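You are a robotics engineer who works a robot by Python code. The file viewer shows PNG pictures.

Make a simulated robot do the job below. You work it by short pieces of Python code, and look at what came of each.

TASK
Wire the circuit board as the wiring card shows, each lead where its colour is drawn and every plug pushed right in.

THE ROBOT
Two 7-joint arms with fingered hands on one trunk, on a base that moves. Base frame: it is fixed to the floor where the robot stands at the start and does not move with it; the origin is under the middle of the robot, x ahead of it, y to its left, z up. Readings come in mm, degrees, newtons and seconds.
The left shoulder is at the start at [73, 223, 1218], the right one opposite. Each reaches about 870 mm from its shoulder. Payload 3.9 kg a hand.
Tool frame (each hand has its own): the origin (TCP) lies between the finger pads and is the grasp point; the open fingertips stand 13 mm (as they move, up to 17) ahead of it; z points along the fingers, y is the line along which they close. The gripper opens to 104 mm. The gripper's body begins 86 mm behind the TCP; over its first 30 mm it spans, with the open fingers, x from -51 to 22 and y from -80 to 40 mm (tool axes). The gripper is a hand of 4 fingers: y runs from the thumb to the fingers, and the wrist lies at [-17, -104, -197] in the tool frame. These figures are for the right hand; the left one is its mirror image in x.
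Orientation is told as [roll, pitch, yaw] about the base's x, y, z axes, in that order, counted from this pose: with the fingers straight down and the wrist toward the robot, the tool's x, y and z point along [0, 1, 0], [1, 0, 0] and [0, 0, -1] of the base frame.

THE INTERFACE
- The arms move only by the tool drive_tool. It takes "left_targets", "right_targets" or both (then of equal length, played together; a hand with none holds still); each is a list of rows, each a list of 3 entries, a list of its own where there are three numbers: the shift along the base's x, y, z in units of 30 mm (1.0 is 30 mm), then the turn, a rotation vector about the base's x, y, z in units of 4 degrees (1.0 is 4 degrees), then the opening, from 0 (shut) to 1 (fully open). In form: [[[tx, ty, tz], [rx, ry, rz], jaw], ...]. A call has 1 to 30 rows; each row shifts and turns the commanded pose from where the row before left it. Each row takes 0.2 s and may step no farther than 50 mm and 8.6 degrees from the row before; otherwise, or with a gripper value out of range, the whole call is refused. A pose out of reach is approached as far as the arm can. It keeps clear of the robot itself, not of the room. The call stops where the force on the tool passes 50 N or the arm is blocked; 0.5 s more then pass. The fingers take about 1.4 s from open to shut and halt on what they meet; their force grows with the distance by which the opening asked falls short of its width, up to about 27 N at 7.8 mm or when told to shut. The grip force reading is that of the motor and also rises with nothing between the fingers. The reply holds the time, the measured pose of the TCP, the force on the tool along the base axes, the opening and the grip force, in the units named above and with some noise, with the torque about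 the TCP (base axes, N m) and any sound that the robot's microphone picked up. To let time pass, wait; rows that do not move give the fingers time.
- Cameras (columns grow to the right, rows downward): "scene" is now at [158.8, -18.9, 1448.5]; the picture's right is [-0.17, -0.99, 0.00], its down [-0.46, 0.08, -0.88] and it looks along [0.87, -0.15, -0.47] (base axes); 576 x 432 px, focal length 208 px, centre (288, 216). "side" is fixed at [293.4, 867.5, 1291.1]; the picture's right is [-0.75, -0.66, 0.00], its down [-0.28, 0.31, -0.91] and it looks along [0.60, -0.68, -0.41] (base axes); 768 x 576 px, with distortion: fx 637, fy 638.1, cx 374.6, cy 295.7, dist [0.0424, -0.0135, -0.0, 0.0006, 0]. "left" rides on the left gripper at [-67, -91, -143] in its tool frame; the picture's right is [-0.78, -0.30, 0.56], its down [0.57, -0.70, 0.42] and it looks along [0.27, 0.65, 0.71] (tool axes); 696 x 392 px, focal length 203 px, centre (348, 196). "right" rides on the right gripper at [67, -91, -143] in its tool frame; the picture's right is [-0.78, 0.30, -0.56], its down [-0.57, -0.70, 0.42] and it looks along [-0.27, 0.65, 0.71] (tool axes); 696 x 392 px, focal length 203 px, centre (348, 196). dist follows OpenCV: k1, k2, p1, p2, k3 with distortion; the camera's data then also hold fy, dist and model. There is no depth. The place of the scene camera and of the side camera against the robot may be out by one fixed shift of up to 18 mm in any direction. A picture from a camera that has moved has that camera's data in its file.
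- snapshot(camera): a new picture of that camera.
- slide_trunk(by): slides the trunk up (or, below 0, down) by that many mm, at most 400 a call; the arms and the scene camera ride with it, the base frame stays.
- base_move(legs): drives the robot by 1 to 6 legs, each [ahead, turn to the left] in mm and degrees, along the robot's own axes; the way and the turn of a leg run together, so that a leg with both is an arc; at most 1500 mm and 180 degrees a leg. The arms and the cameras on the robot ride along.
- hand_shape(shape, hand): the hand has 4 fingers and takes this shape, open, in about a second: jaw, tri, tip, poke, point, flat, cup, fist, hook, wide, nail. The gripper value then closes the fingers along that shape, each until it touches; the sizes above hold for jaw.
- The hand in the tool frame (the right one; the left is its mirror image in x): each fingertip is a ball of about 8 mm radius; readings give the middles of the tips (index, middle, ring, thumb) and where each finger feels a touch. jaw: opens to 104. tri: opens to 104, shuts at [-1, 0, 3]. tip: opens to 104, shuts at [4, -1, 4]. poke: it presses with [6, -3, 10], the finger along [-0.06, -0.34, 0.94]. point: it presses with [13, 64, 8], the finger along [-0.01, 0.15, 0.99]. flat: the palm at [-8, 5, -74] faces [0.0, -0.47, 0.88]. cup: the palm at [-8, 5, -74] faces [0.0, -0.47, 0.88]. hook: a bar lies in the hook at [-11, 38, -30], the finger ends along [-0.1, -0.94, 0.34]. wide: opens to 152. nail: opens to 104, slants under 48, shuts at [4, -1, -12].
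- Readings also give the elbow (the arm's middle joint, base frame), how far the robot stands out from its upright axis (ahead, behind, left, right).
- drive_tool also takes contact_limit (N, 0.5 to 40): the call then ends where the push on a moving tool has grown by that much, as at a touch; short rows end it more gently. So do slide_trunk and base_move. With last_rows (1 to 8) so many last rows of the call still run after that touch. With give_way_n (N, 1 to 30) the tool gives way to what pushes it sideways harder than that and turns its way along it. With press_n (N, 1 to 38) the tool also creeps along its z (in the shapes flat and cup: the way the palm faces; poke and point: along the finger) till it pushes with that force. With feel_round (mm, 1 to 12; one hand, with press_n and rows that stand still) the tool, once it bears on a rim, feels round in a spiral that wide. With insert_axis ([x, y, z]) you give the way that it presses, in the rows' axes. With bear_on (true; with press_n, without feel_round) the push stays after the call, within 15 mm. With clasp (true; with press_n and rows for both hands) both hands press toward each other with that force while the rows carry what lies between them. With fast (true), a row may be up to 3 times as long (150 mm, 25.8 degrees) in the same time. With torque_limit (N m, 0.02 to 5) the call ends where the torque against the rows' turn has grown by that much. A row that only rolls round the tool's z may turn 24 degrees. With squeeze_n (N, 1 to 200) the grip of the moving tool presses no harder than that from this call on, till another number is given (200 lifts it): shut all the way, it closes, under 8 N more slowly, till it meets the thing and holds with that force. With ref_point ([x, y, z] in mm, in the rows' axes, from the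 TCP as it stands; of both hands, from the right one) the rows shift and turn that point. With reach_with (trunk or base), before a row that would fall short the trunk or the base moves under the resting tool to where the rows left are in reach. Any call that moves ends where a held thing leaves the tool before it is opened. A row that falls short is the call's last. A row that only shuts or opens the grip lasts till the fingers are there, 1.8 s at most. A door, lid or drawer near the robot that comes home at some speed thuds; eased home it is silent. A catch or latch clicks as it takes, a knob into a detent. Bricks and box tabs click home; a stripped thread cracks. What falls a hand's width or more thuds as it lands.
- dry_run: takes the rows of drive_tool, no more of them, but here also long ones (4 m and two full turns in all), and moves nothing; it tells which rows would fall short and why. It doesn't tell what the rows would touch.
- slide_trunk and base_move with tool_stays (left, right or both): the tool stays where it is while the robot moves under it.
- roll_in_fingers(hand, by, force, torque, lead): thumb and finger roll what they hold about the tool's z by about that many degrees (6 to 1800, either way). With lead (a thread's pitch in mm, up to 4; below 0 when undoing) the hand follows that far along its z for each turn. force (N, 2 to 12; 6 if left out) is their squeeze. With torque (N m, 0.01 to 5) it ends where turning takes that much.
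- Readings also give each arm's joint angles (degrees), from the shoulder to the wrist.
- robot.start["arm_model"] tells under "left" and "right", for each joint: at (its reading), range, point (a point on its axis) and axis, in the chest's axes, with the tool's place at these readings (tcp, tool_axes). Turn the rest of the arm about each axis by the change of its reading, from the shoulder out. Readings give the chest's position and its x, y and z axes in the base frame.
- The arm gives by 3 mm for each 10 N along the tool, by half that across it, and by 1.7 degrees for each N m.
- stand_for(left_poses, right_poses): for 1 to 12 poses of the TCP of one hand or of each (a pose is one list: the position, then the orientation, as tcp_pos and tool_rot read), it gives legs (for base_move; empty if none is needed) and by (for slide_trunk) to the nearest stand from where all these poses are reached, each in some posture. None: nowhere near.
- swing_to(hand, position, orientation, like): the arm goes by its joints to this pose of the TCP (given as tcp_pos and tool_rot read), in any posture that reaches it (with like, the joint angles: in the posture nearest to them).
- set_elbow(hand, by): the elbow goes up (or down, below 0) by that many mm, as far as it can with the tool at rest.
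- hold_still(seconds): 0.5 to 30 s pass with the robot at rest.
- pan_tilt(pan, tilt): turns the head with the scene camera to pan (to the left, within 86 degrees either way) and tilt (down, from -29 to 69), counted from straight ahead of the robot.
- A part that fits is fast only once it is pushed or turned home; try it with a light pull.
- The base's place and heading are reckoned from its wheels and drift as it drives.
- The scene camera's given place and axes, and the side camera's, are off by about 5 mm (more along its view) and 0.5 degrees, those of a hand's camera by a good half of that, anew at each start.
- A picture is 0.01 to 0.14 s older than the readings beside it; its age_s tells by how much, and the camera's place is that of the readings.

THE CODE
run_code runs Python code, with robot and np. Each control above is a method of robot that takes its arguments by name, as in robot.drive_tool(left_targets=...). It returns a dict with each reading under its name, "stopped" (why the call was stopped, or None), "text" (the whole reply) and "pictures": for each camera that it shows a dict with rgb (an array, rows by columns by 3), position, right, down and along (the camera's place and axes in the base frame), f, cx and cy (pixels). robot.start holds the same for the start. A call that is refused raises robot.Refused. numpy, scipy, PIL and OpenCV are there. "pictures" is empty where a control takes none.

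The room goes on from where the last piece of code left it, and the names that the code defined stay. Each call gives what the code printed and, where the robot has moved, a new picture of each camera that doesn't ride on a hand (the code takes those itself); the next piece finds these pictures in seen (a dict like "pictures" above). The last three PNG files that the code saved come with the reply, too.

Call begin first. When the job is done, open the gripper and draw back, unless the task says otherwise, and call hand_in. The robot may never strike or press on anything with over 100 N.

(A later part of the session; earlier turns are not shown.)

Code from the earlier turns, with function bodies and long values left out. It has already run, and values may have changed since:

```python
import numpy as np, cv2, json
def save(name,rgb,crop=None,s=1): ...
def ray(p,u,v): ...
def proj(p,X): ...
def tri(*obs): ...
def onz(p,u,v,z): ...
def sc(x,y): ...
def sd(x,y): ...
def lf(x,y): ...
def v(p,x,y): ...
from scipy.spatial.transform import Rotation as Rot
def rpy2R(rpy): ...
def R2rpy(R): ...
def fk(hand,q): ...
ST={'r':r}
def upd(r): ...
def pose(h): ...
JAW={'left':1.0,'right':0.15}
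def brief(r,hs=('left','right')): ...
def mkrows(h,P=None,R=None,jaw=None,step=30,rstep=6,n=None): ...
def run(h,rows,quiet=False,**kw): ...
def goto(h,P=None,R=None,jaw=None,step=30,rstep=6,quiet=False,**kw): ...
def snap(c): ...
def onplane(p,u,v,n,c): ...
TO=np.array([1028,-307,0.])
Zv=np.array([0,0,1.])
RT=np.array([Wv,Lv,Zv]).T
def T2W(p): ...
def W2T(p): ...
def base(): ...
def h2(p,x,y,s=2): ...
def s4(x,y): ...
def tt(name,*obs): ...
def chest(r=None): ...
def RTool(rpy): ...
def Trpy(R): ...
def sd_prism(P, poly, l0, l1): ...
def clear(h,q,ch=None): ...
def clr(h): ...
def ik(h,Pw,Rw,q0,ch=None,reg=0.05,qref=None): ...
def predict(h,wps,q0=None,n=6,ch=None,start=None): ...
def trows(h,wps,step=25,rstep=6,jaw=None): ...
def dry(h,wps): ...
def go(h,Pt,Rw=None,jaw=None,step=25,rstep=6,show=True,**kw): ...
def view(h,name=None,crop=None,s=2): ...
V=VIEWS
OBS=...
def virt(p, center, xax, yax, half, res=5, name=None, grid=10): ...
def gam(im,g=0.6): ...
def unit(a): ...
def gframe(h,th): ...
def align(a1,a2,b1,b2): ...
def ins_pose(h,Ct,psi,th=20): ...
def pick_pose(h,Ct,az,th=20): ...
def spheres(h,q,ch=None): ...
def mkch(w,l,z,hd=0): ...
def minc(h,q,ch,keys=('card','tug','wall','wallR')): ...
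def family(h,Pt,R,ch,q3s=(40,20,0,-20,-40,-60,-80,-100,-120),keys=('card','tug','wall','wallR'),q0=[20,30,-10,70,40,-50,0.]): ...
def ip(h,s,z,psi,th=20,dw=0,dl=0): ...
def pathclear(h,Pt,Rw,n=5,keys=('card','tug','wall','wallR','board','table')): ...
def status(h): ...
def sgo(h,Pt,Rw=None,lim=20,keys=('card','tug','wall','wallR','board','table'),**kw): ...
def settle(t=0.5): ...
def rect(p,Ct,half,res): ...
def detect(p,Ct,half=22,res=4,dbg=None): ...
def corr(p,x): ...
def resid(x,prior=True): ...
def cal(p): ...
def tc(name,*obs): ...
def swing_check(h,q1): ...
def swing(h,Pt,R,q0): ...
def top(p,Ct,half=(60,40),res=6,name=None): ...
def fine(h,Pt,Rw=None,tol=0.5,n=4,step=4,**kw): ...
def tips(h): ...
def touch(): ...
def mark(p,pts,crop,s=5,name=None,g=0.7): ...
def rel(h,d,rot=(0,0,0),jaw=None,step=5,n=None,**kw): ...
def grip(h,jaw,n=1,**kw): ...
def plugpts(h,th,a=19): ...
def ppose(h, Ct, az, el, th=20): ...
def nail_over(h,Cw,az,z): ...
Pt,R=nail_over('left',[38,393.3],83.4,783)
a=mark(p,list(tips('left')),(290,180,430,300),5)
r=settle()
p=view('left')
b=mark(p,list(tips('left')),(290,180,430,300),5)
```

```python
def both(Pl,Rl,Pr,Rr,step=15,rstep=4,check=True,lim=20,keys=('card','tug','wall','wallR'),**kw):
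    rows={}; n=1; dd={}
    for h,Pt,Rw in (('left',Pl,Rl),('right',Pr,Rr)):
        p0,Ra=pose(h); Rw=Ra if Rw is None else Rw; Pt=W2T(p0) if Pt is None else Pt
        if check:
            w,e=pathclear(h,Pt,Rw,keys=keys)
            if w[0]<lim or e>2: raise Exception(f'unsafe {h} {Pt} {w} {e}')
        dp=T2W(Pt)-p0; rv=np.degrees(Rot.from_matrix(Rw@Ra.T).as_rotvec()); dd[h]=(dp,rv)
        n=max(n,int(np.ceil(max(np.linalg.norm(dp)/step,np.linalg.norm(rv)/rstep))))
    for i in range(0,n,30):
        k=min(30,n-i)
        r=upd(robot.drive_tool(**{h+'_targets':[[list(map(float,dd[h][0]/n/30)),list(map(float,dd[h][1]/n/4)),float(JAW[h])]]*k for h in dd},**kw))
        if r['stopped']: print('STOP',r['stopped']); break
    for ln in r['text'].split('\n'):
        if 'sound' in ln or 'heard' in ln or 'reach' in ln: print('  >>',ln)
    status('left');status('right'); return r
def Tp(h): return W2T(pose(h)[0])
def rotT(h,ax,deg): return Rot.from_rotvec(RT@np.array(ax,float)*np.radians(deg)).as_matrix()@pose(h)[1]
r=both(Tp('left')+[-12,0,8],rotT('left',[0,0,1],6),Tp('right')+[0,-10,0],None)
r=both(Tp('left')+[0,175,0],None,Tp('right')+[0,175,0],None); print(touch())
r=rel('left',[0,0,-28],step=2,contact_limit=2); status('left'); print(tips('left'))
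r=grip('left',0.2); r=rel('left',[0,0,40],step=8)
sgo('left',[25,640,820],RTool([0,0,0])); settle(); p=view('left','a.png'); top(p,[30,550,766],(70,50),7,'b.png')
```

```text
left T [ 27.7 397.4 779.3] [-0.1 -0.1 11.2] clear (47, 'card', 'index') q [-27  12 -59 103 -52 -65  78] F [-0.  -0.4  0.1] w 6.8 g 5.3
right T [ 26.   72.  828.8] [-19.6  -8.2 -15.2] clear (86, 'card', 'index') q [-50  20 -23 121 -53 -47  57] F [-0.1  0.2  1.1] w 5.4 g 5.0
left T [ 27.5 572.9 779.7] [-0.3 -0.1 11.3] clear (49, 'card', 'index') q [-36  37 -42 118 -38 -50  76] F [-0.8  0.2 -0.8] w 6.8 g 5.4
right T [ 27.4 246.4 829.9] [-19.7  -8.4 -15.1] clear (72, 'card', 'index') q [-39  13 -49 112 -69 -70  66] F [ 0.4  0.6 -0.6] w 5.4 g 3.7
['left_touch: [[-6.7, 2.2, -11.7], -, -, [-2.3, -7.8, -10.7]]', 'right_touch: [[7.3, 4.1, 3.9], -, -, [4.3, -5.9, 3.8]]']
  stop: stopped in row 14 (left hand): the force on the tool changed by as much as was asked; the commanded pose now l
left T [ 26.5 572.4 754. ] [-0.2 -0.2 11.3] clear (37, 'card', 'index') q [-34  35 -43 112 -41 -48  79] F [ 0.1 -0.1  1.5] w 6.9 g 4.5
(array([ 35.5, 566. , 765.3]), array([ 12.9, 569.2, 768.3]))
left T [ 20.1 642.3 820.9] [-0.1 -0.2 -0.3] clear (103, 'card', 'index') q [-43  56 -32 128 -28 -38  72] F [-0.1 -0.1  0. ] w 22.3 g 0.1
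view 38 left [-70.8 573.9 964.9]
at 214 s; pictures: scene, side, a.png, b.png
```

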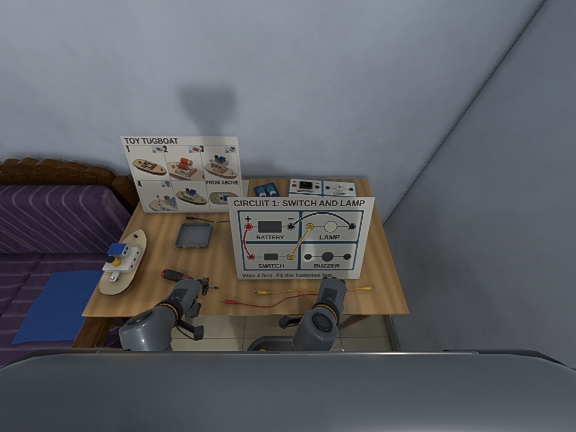

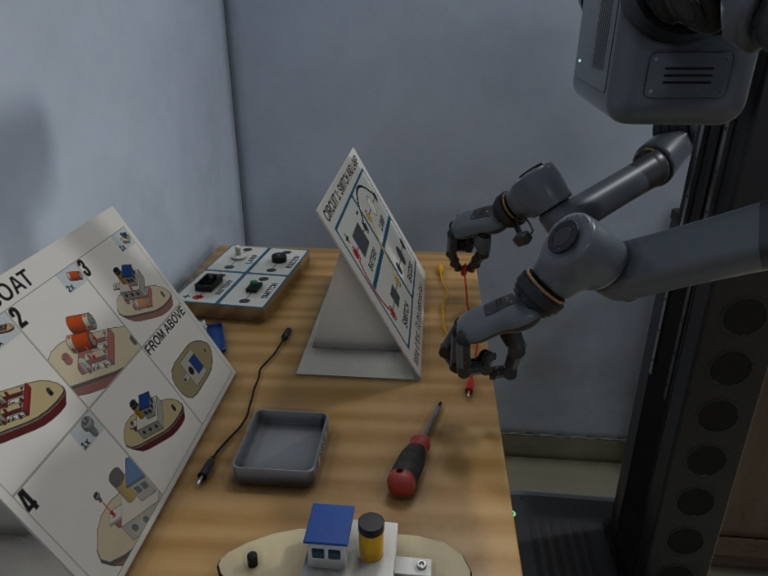

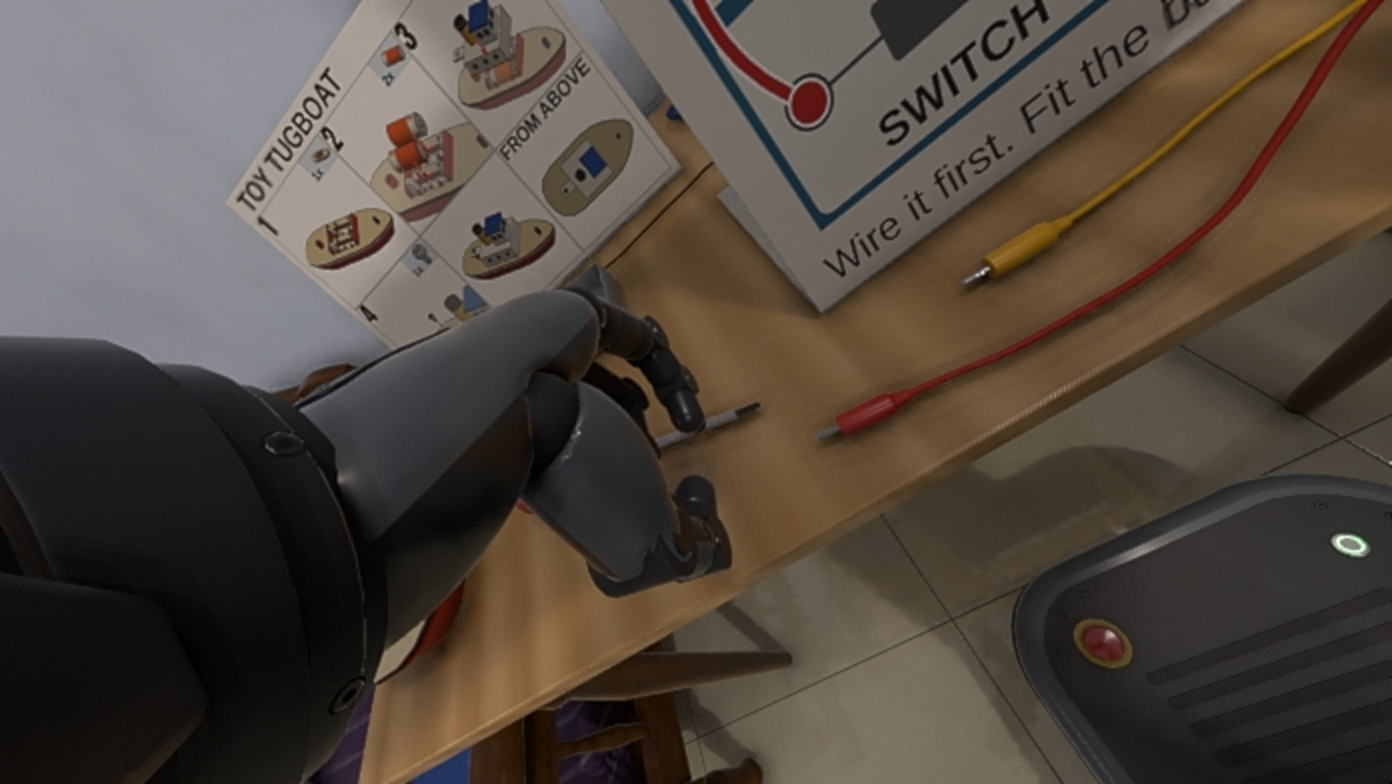

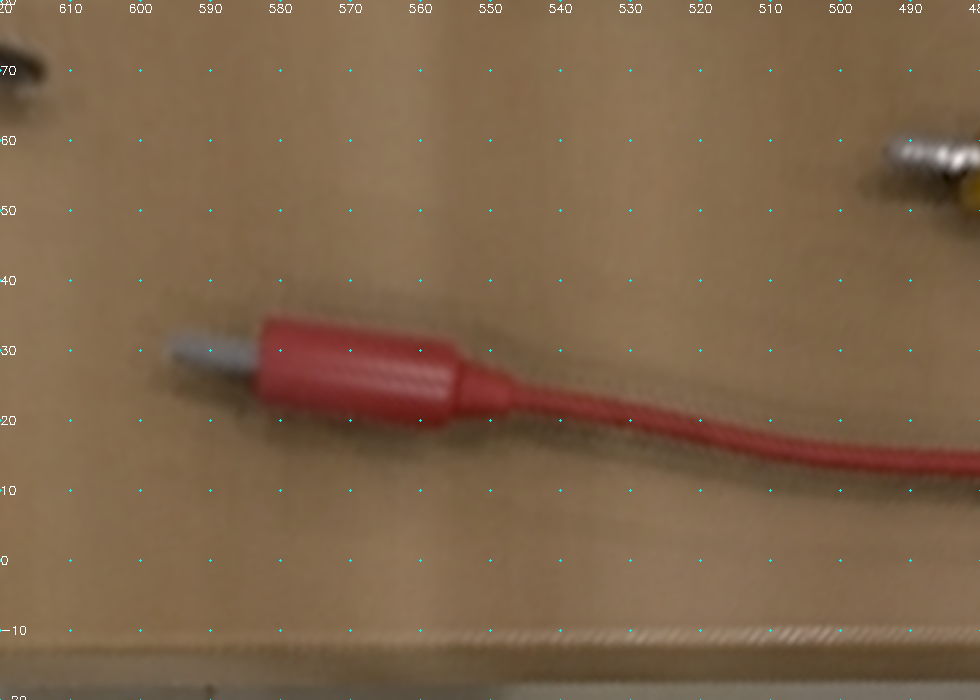

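```python
def armdist(ql,qr,ch=None):
    A,ra,na=spheres('left',ql,ch);B,rb,nb=spheres('right',qr,ch)
    Dm=np.linalg.norm(A[:,None]-B[None],axis=2)-ra[:,None]-rb[None]; i,j=np.unravel_index(Dm.argmin(),Dm.shape); return round(Dm[i,j]),na[i],nb[j]
Pt,R=pick_pose('left',[25.9,564.2,768],81.5,20)
ql=predict('left',[pick_pose('left',[25.9,564.2,810],81.5,20),(Pt,R)])
print(armdist(ql,ST['r']['right_joint angles']))
for el in (70,90):
    qr=predict('right',[ppose('right',[28,255,825],-91.6,el)]); print(el,armdist(ql,qr))
dry('left',[pick_pose('left',[25.9,564.2,810],81.5,20),(Pt,R)])
```

```text
-> [ 24.8312234  563.34651231 815.49811562] err 0.0 q [-22.  14. -57.  79. -90. -96.  59.] {'card': (62, 'index'), 'cardbase': (68, 'index'), 'table': (44, 'thumb')}
-> [ 24.8312234  563.34651231 773.49811562] err 0.0 q [-19.  10. -57.  68. -89. -95.  66.] {'card': (41, 'index'), 'cardbase': (39, 'index'), 'table': (2, 'thumb')}
(5, 'housing', 'cam')
-> [ 26.9 250.2 827.8] err 0.0 q [-44.  20. -44. 122. -51. -55.  69.] {'card': (73, 'index'), 'table': (76, 'thumb')}
70 (41, 'housing', 'cam')
-> [ 26.9 249.5 826. ] err 0.0 q [-46.  29. -37. 126. -30. -39.  72.] {'card': (72, 'index'), 'table': (76, 'thumb')}
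90 (81, 'housing', 'cam')
every row is in reach
at 214 s; pictures: scene, side
```

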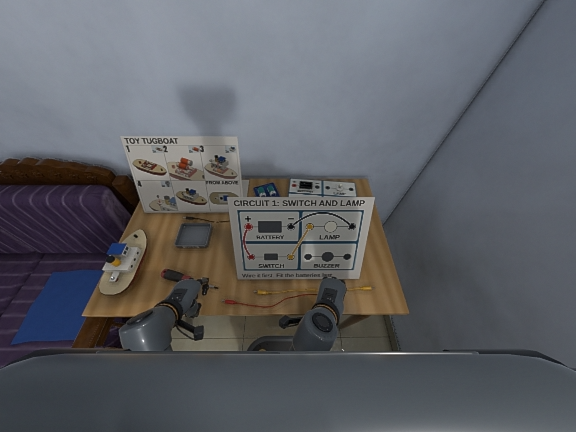

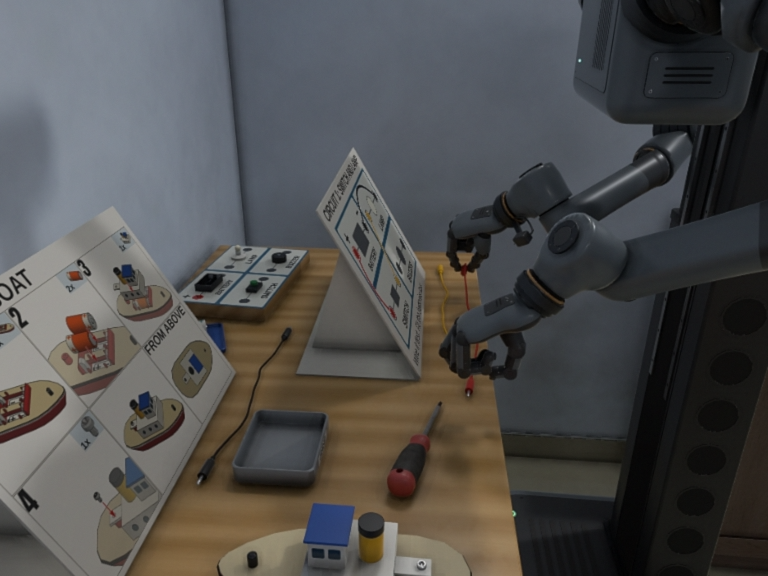

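```python
sgo('right',*ppose('right',[35,268,812],-91.6,82),lim=10,step=8,rstep=4); print(touch())
r=upd(robot.hand_shape(shape='tip',hand='left')); JAW['left']=1; r=grip('left',0.2)
settle(); p=view('left','a.png'); top(p,[30,560,766],(70,50),7,'b.png'); view('right','c.png')
```

```text
right T [ 32.6 262.8 813.3] [ 11.7   0.3 -16.8] clear (60, 'card', 'index') q [-43  22 -41 121 -40 -46  71] F [0.  0.4 0.4] w 5.4 g 3.2
['right_touch: [[7.2, 4.0, 5.3], -, -, [2.5, -6.0, 3.8]]']
view 39 left [-70.8 573.9 964.6]
view 40 right [-41.5 324.5 967.4]
at 220 s; pictures: scene, side, a.png, b.png, c.png
```

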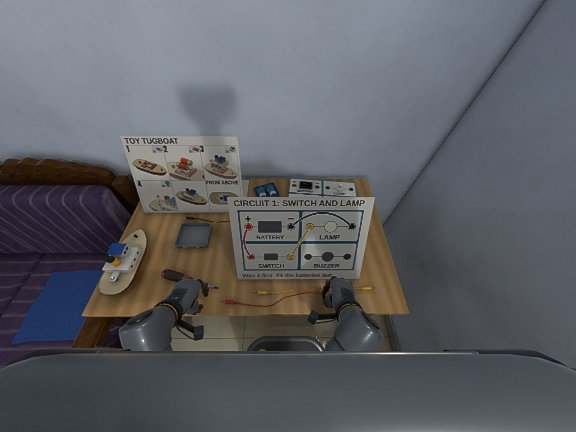

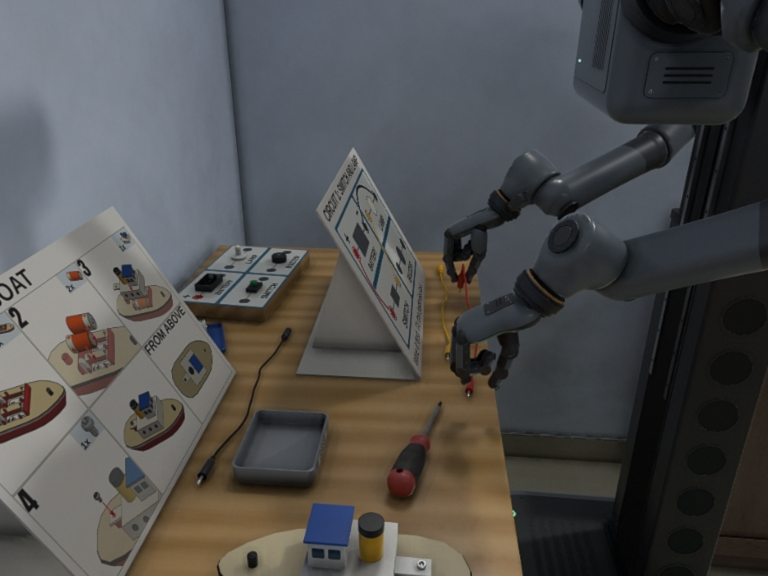

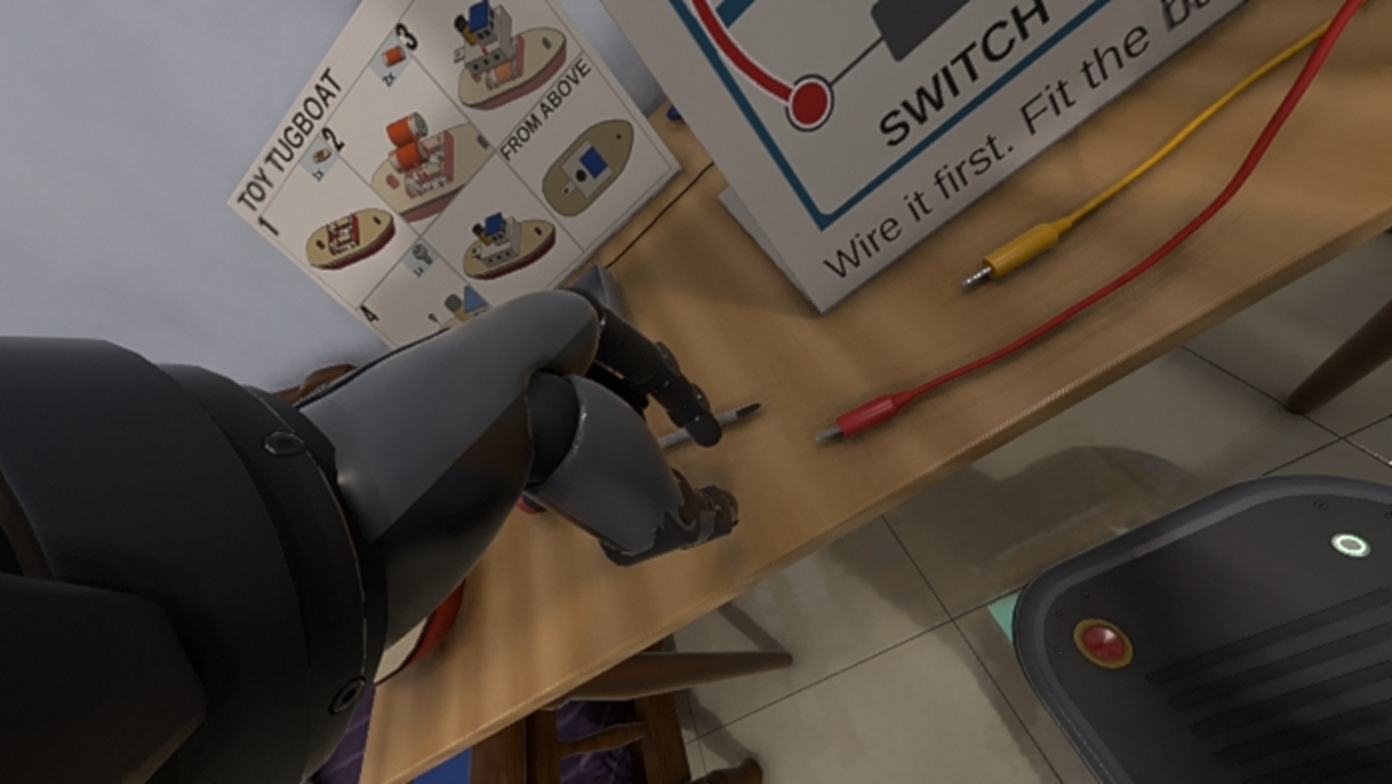

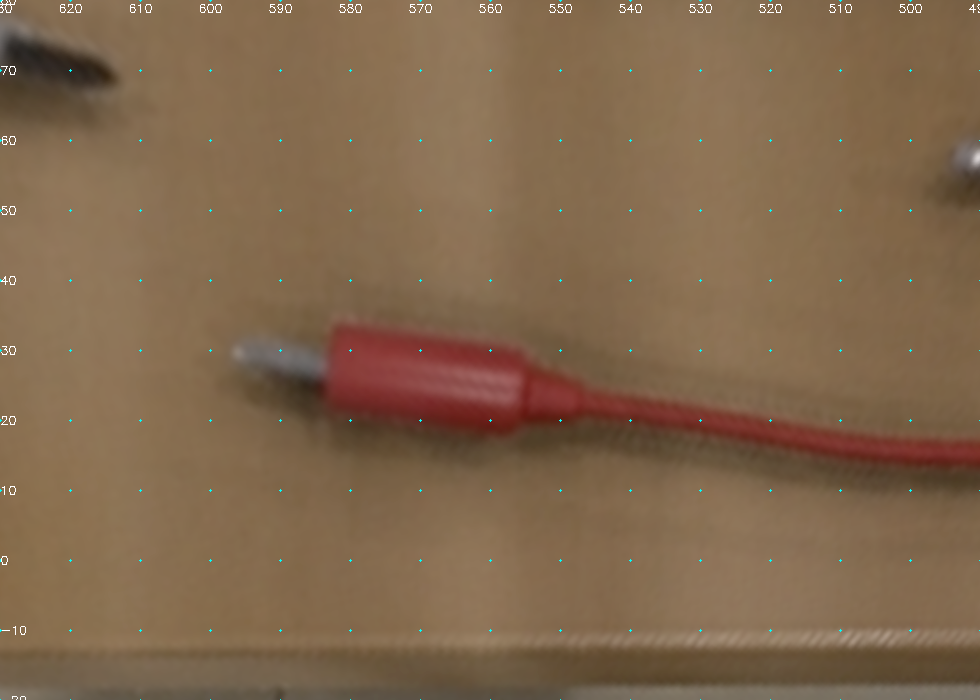

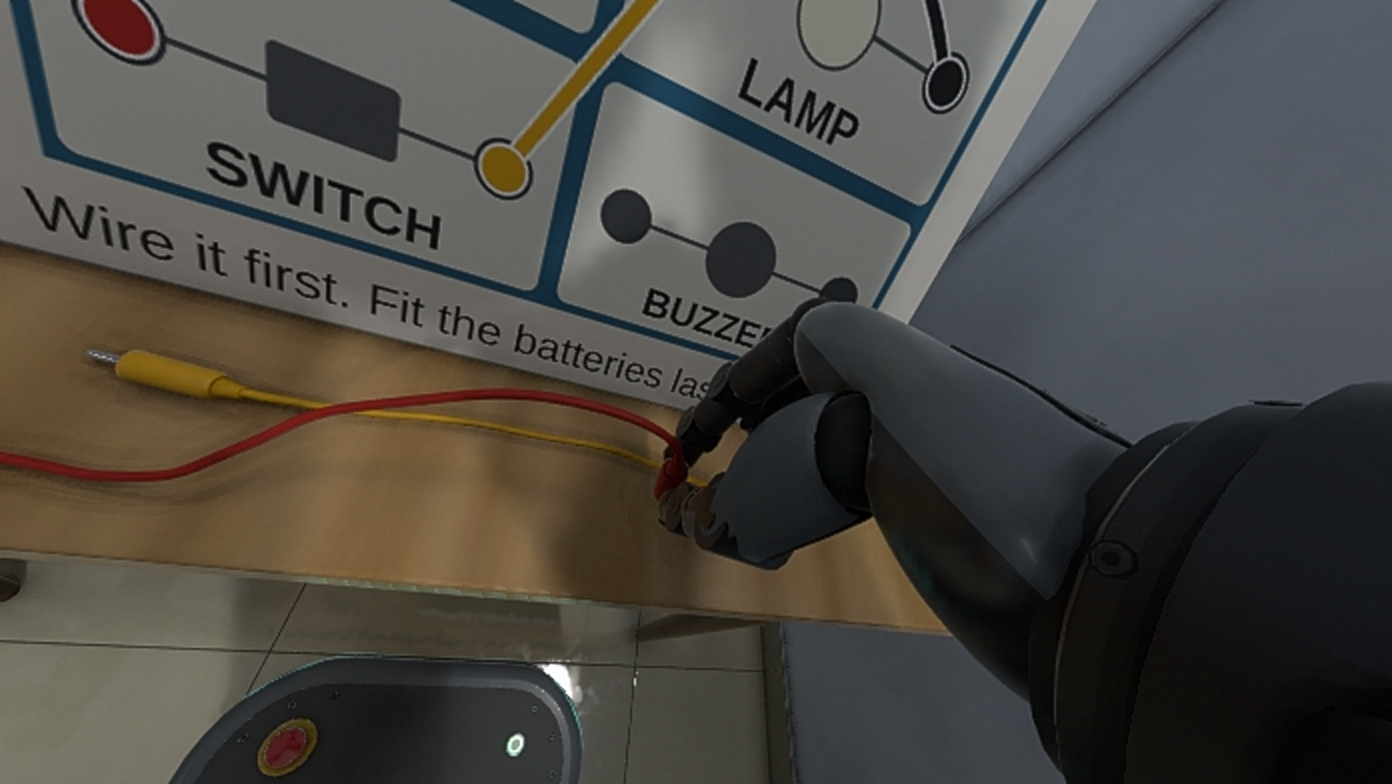

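```python
r=grip('right',0,n=3,squeeze_n=14); r=settle(); status('right'); print(touch(),r['right_fingertips'])
def mid(h):
    a,b=tips(h); return (a+b)/2
def slant_pick(h,C,az,th=20):
    sgo(h,*pick_pose(h,[C[0],C[1],812],az,th),jaw=0.2,lim=10,step=15,rstep=5)
    print('arms',armdist(ST['r']['left_joint angles'],ST['r']['right_joint angles']))
    go(h,*pick_pose(h,[C[0],C[1],780],az,th),step=6,show=False,contact_limit=3)
    for i in range(2):
        e=np.array(C[:2])-mid(h)[:2]
        if np.linalg.norm(e)>0.7: rel(h,[e[0],e[1],0],n=2)
    print('above',tips(h))
    r=rel(h,[0,0,-16],step=1.2,contact_limit=2); print('down',tips(h),touch())
    e=np.array(C[:2])-mid(h)[:2]
    if np.linalg.norm(e)>0.8: rel(h,[e[0],e[1],0.3],n=2)
    print('centred',tips(h),touch())
slant_pick('left',[25.0,564.2],81.5); status('left')
```

```text
stop: stopped in row 3 (right hand): the held thing left the tool; the commanded pose is now the measured one
right T [ 32.8 262.7 813.6] [ 11.6   0.2 -16.8] clear (60, 'card', 'index') q [-43  22 -41 121 -40 -46  71] F [ 0.2  0.1 -0.3] w 0.0 g 13.6
[] [[7.5, 2.6, 3.1], [-10.7, -3.0, -50.4], [-29.9, -6.7, -58.3], [-2.6, -3.1, 2.2]]
left T [ 23.5 562.9 819.2] [ 70.  -15.4  -6.2] clear (65, 'card', 'index') q [-22  14 -57  80 -91 -95  59] F [0.4 0.6 0.4] w 21.1 g 0.0
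arms (21, 'housing', 'cam')
above (array([ 43.1, 561.4, 782.4]), array([  5.8, 566.7, 779.8]))
  stop: stopped in row 13 (left hand): the force on the tool changed by as much as was asked; the commanded pose now l
down (array([ 42.2, 562.8, 769.5]), array([  5.8, 568.2, 767.1])) ['left_touch: [-, -, -, [-5.7, -21.2, 6.9]]']
centred (array([ 43.8, 561.5, 770.4]), array([  8.3, 566.9, 767.9])) ['left_touch: [-, -, -, [-5.3, -22.4, 9.2]]']
left T [ 25.  561.9 774. ] [ 70.3 -14.8  -6.3] clear (41, 'card', 'index') q [-19  10 -56  67 -90 -95  66] F [-0.6 -0.3  2.1] w 18.3 g 0.0
at 232 s; pictures: scene, side
```

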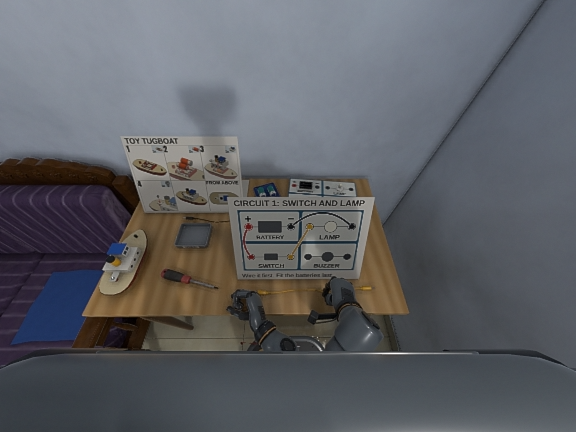

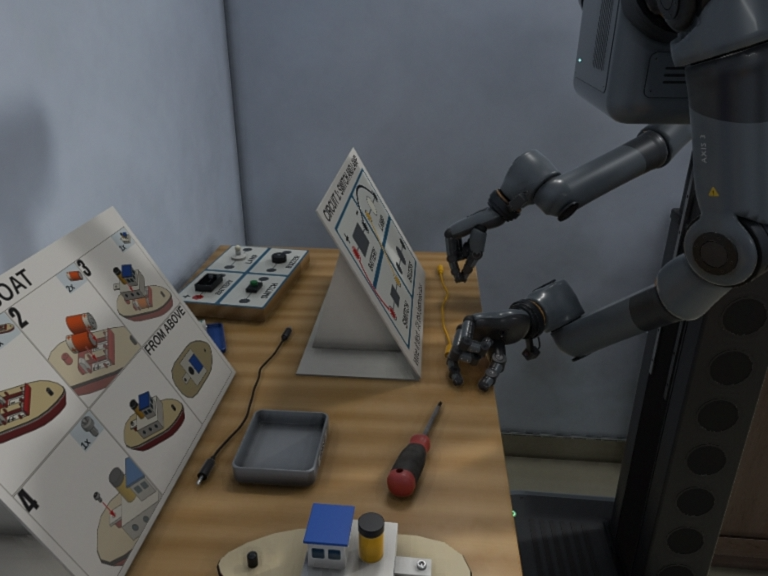

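```python
r=rel('left',[0,0,50],step=8)
sgo('left',[20,600,850],RTool([0,0,0])); settle()
view('left','a.png'); view('right','b.png')
```

```text
left T [ 20.7 597.2 847.3] [-0.   0.1  0.4] clear (94, 'card', 'index') q [-44  49 -35 134 -27 -47  63] F [-0.1  1.   0.6] w 19.4 g 0.1
view 41 left [-71.2 531.9 991.6]
view 42 right [-41.4 324.6 967.4]
at 237 s; pictures: scene, side, a.png, b.png
```

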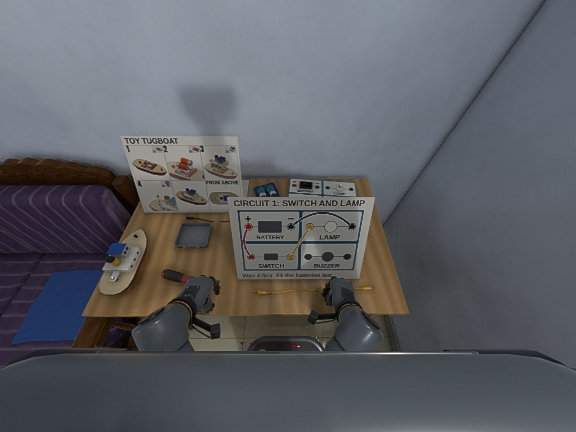

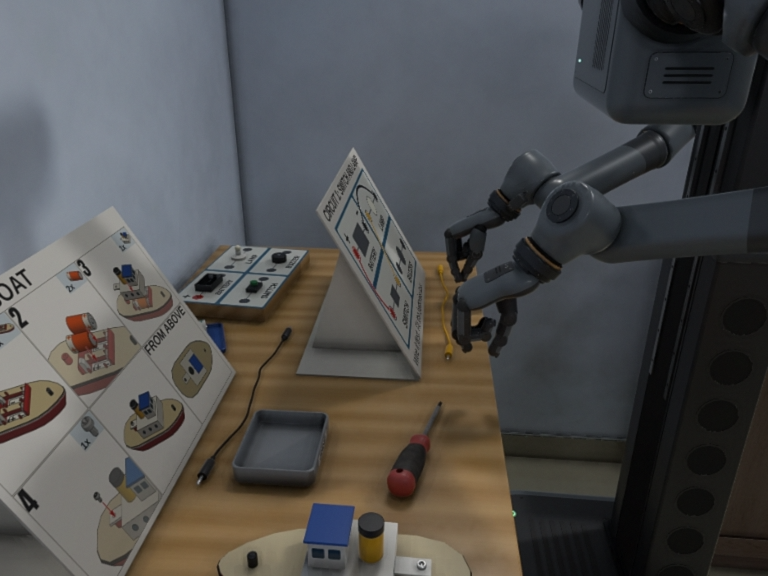

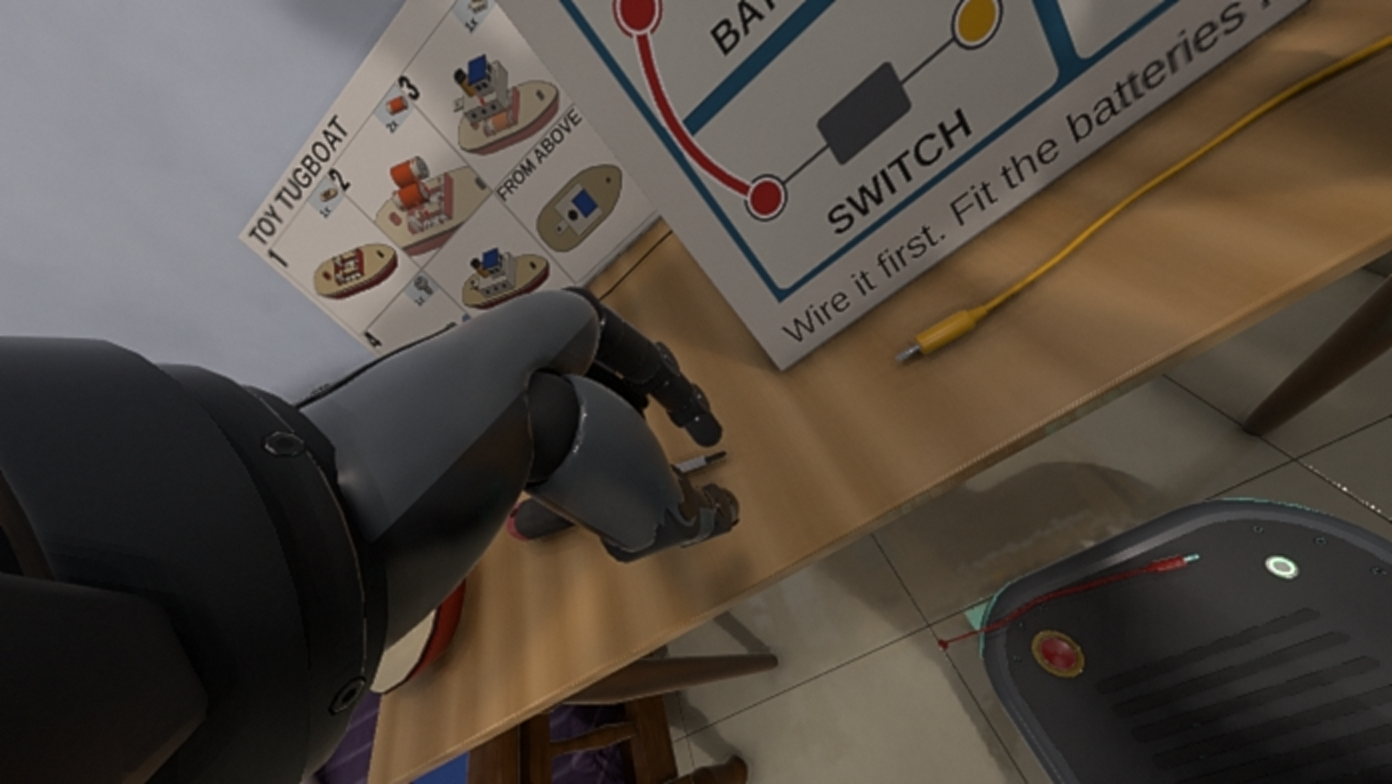

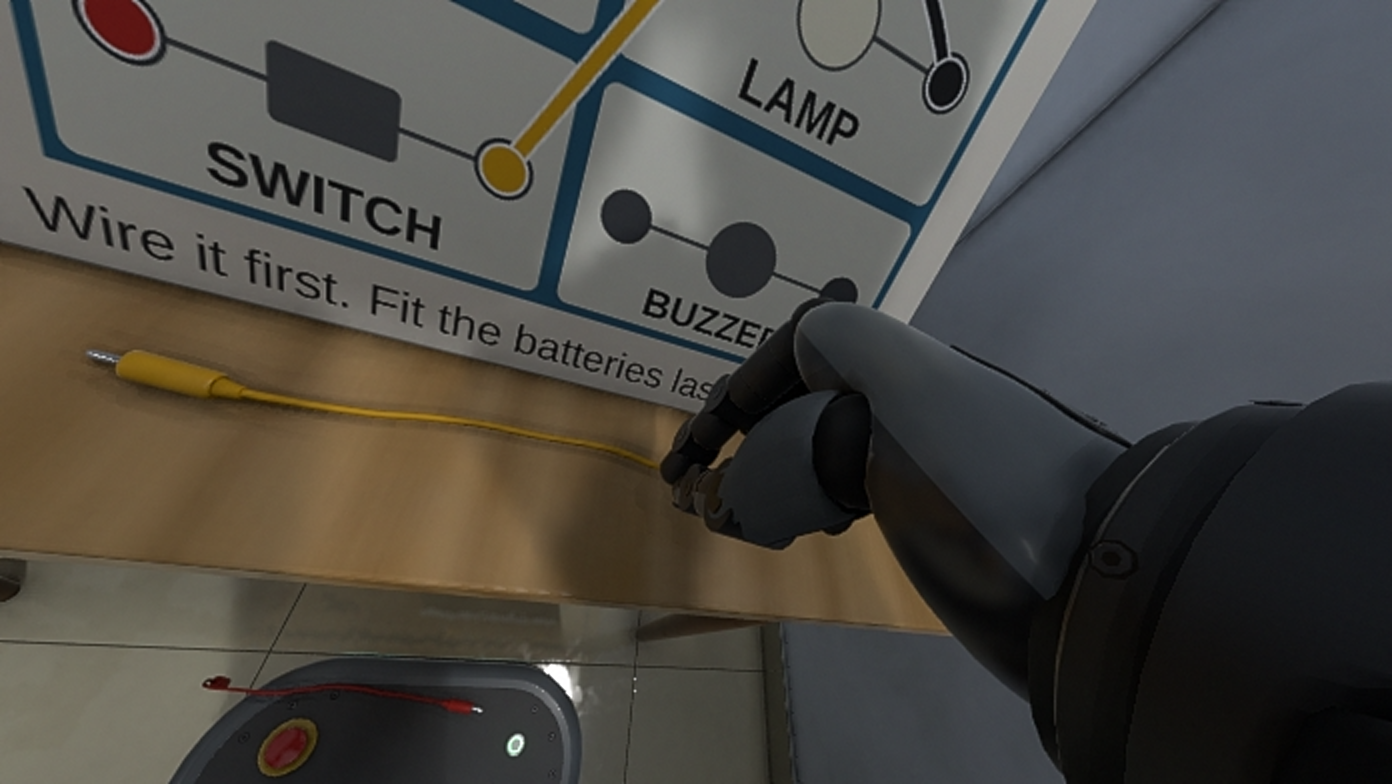

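```python
tc('tip',(41,1198,557),(42,482,710))
tc('front',(41,1184,560),(42,471,708))
tc('rear',(41,1152,567),(42,446,705))
tc('hang',(41,943,645),(42,214,684))
tc('estop',(41,1057,654),(42,287,747))
tc('led',(41,1281,567),(42,515,744))
save('a.png',gam(V[41]['rgb'],0.6),(450,240,696,392),5); save('b.png',gam(V[42]['rgb'],0.6),(80,310,300,392),5)
```

```text
tip [-76.2 318.9 259.2] [2.2, 2.2]
front [-74.  332.2 263.1] [2.0, 2.0]
rear [-69.9 361.6 265. ] [0.7, 0.7]
hang [-56.9 625.1 183.5] [1.4, 1.4]
estop [-109.2  505.7  254. ] [1.5, 1.5]
led [-110.2  269.6  251.6] [2.0, 2.0]
at 237 s; pictures: a.png, b.png
```

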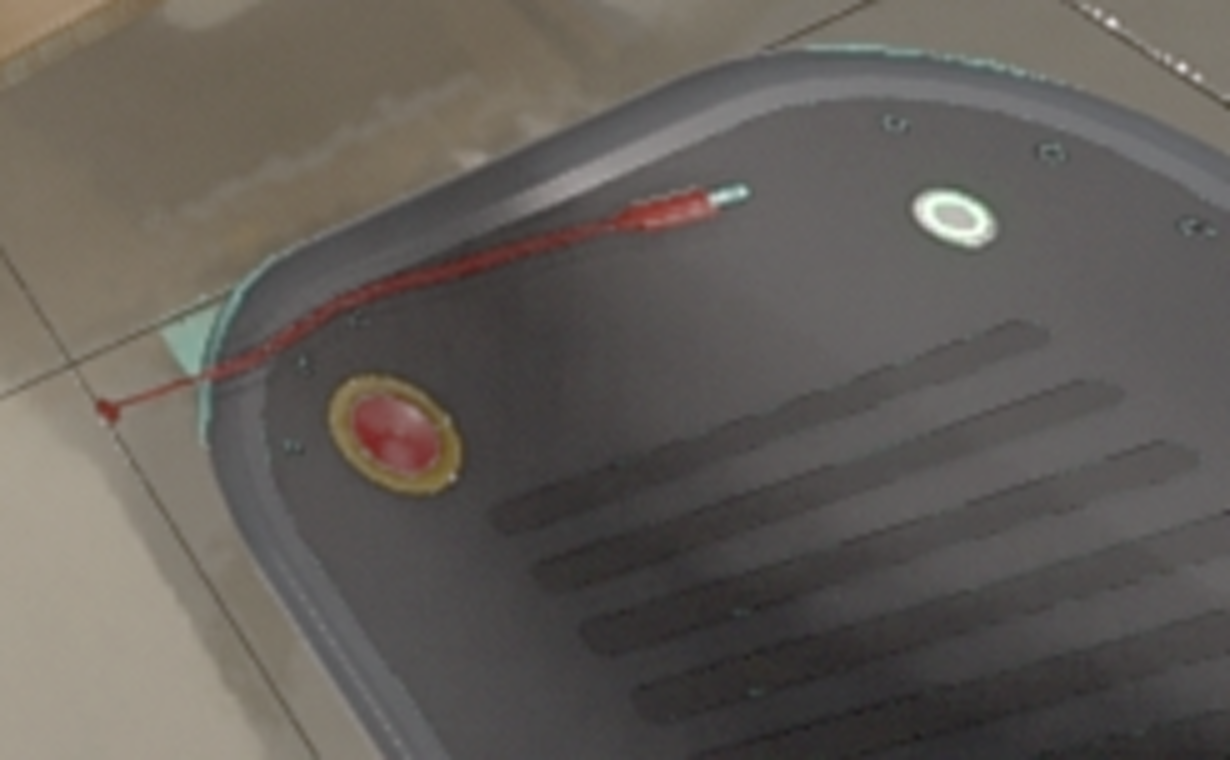

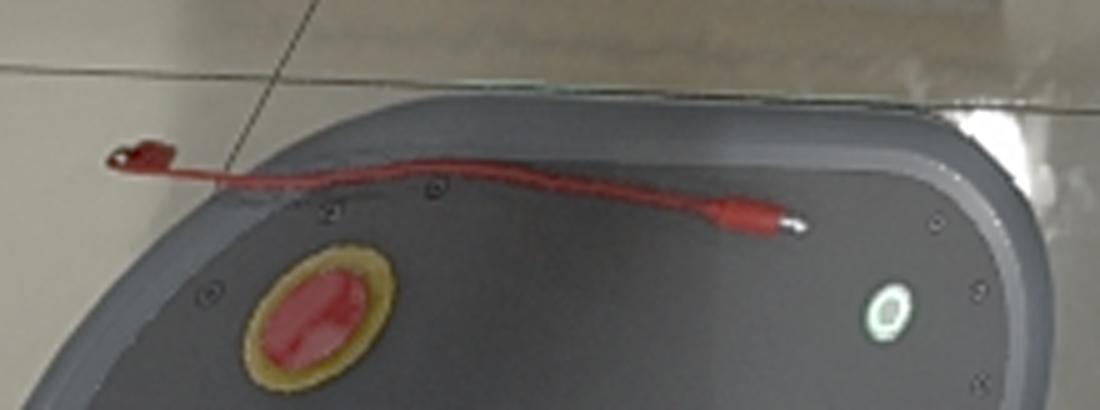

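```python
OBS['sideb']=([(-2000,0),(-2000,840),(-495,840),(-495,0)],-300,205)
OBS['fan']=([(-810,840),(-810,1260),(-480,1260),(-480,840)],-240,60)
OBS['leg']=([(30,0),(30,700),(100,700),(100,0)],0,75)
AK=('card','tug','wall','wallR','table','sideb','fan','leg')
predict('right',[([-20,100,860],RTool([0,0,0])),([-110,70,850],RTool([0,15,0])),([-120,70,660],RTool([0,15,0]))])
predict('left',[([-110,700,850],RTool([0,15,0])),([-120,700,660],RTool([0,15,0]))])
dry('right',[([-20,100,860],RTool([0,0,0])),([-110,70,850],RTool([0,15,0])),([-120,70,660],RTool([0,15,0]))])
dry('left',[([-110,700,850],RTool([0,15,0])),([-120,700,660],RTool([0,15,0]))])
for cz in (850,920):
    ch=mkch(-255,387,cz)
    for q,c in family('right',[-72,345,250],RTool([0,0,-20]),ch,keys=AK,q0=[-20,10,0,60,-20,-30,20]): print(cz,q.round(),c)
```

```text
-> [-20, 100, 860] err 0.0 q [-62.  54. -18. 135. -24. -31.  62.] {'card': (72, 'index'), 'table': (73, 'thumb'), 'fan': (28, 'upper')}
-> [-110, 70, 850] err 0.3 q [-66.  98. -24. 134. -37. -33. 113.] {'wallR': (70, 'upper'), 'fan': (29, 'upper')}
-> [-120, 70, 660] err 0.0 q [-36.  58. -47.  95. -41. -22.  96.] {'table': (46, 'index'), 'wallR': (74, 'upper')}
-> [-110, 700, 850] err 0.2 q [-66.  96. -24. 135. -37. -34. 112.] {}
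-> [-120, 700, 660] err 0.0 q [-37.  57. -47.  95. -41. -22.  96.] {'table': (46, 'index')}
every row is in reach
every row is in reach
850 [ -50.    6.  -40.  110.  120.   46. -110.] (43, 'sideb', 'upper')
850 [-24.  25. -60. 109. 133.  71. -91.] (143, 'sideb', 'upper')
850 [ -1.  30. -80. 107. 148.  86. -74.] (122, 'table', 'upper')
920 [ -56.  -20.  -20.   93.  101.   18. -113.] (103, 'sideb', 'upper')
920 [-39.   5. -40.  93. 117.  45. -97.] (86, 'sideb', 'upper')
920 [-20.  19. -60.  92. 131.  64. -83.] (165, 'sideb', 'upper')
920 [ -1.  24. -80.  90. 146.  77. -69.] (122, 'table', 'upper')
at 237 s; pictures: scene, side
```

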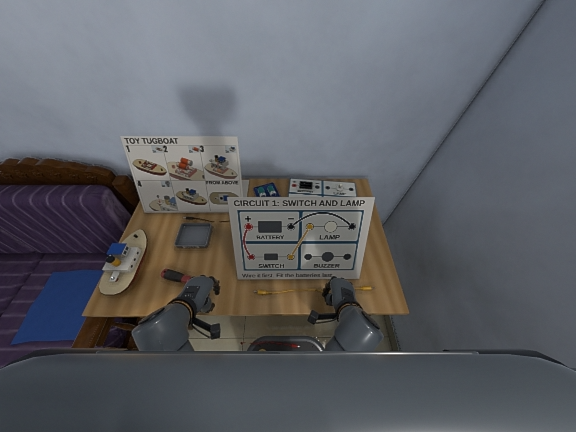

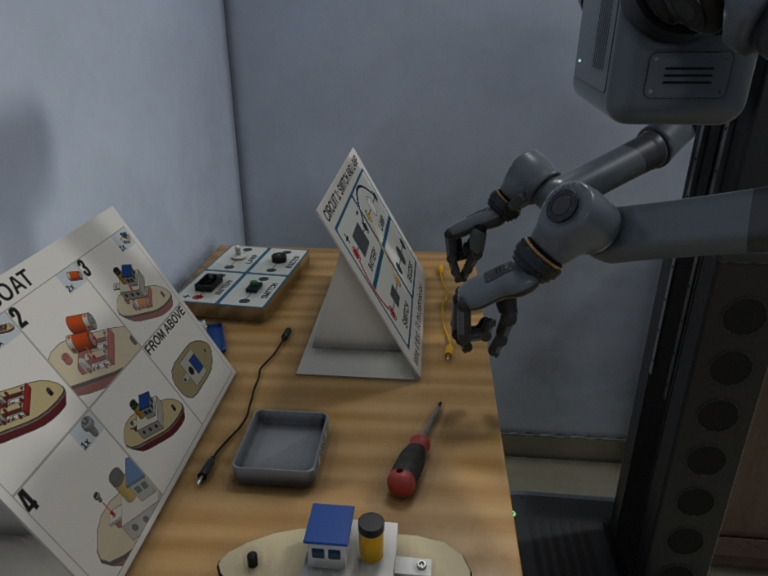

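```python
sgo('right',[30,120,830],RTool([0,0,0]),keys=AK,jaw=0.2); sgo('left',[20,680,830],RTool([0,0,0]),keys=AK)
r=upd(robot.slide_trunk(by=160,tool_stays='both')); base(); status('left'); status('right')
sgo('right',[-110,80,800],RTool([0,0,0]),keys=AK); sgo('left',[-110,700,800],RTool([0,0,0]),keys=AK)
c,C=chest()
for dz in range(0,-560,-70):
    ch=(c+[0,0,dz],C); print(dz,[minc(h,ST['r'][h+'_joint angles'],ch,AK) for h in ('left','right')])
```

```text
right T [ 30.5 122.8 829.1] [0.4 0.  0. ] clear (70, 'card', 'index') q [-46  49 -26 129 -19 -38  57] F [ 0.1 -0.2  0. ] w 21.5 g 0.0
left T [ 19.  678.4 830. ] [-0.2  0.2 -0.1] clear (135, 'card', 'index') q [-49  56 -23 128 -20 -33  65] F [ 0.2 -0.2  0.1] w 19.4 g 0.0
base w,l,head [-255.5  387.1] -0.1 out [330.0, 241.0, 425.0, 405.0] chest [593.3, -148.1, 1463.9]
left T [ 20.3 678.  829.3] [-0.2  0.1 -0.1] clear (134, 'card', 'index') q [-36  32 -27  92 -36 -15  65] F [ 0.7 -0.8  0. ] w 19.4 g 0.1
right T [ 30.3 122.1 826.9] [ 0.3  0.1 -0.1] clear (70, 'card', 'index') q [-35  28 -28  92 -34 -18  61] F [-1.   0.5 -0.2] w 21.5 g 0.1
right T [-110.8   79.7  802.8] [-0.3 -0.1 -0.1] clear (186, 'card', 'index') q [-52  11  -8  84 -46   7  50] F [ 0.2 -0.1  0.5] w 21.5 g 0.1
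left T [-109.8  700.5  800.6] [-0.2  0.1 -0.1] clear (223, 'card', 'index') q [-52  13  -8  84 -47   8  52] F [ 0.6 -0.4  0.1] w 19.4 g 0.0
0 [(90, 'table', 'index'), (54, 'fan', 'upper')]
-70 [(55, 'table', 'index'), (53, 'fan', 'upper')]
-140 [(54, 'table', 'index'), (53, 'fan', 'upper')]
-210 [(58, 'table', 'index'), (53, 'fan', 'upper')]
-280 [(82, 'table', 'palm'), (53, 'fan', 'upper')]
-350 [(117, 'table', 'housing'), (53, 'fan', 'upper')]
-420 [(132, 'table', 'housing'), (32, 'sideb', 'upper')]
-490 [(170, 'table', 'housing'), (31, 'sideb', 'upper')]
at 247 s; pictures: scene, side
```

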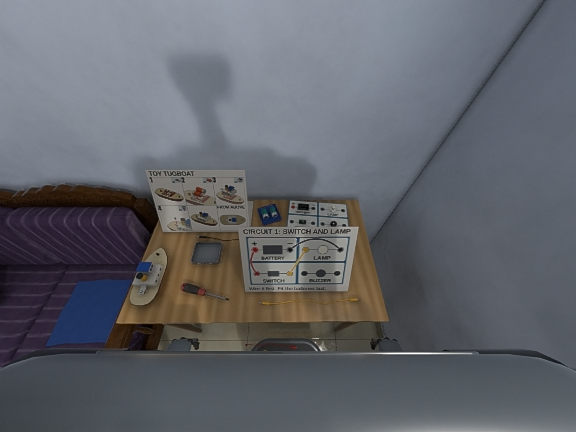

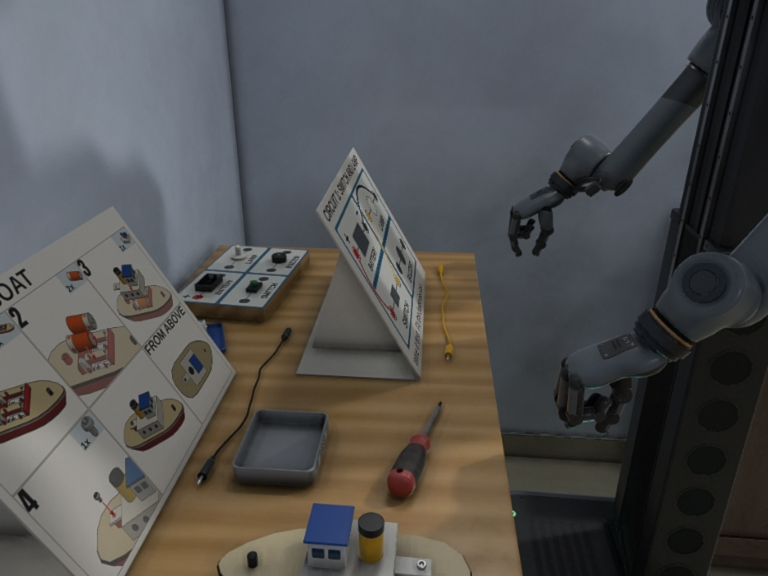

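```python
r=upd(robot.slide_trunk(by=-320,contact_limit=8)); base(); print(r['stopped'])
r=upd(robot.hand_shape(shape='nail',hand='right')); JAW['right']=1; r=grip('right',0.22,squeeze_n=5)
sgo('right',[-50,180,480],RTool([0,0,0]),keys=AK); sgo('left',[-50,720,480],RTool([0,0,0]),keys=AK)
c,C=chest()
for dz in range(0,-240,-60):
    ch=(c+[0,0,dz],C); print(dz,[minc(h,ST['r'][h+'_joint angles'],ch,AK) for h in ('left','right')])
settle(); view('right','a.png'); view('left','b.png')
```

```text
base w,l,head [-255.5  387.1] -0.1 out [238.0, 241.0, 379.0, 370.0] chest [592.8, -147.2, 1147.3]
None
right T [-51.8 182.1 479.2] [-0.3 -0.1 -0.1] clear (171, 'card', 'housing') q [-48   1 -14  84 -60  -3  56] F [0.1 0.6 0.6] w 23.2 g 0.1
left T [-50.4 721.6 481.1] [-0.1 -0.3 -0.1] clear (254, 'card', 'housing') q [-44  21 -12  82 -47   3  63] F [-0.3 -0.  -1.1] w 19.4 g 0.1
0 [(54, 'table', 'housing'), (58, 'table', 'housing')]
-60 [(58, 'table', 'housing'), (60, 'sideb', 'upper')]
-120 [(87, 'table', 'housing'), (57, 'sideb', 'upper')]
-180 [(133, 'table', 'housing'), (57, 'sideb', 'upper')]
view 43 right [-142.2  249.8  621.2]
view 44 left [-141.2  654.2  623.3]
at 274 s; pictures: scene, side, a.png, b.png
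```

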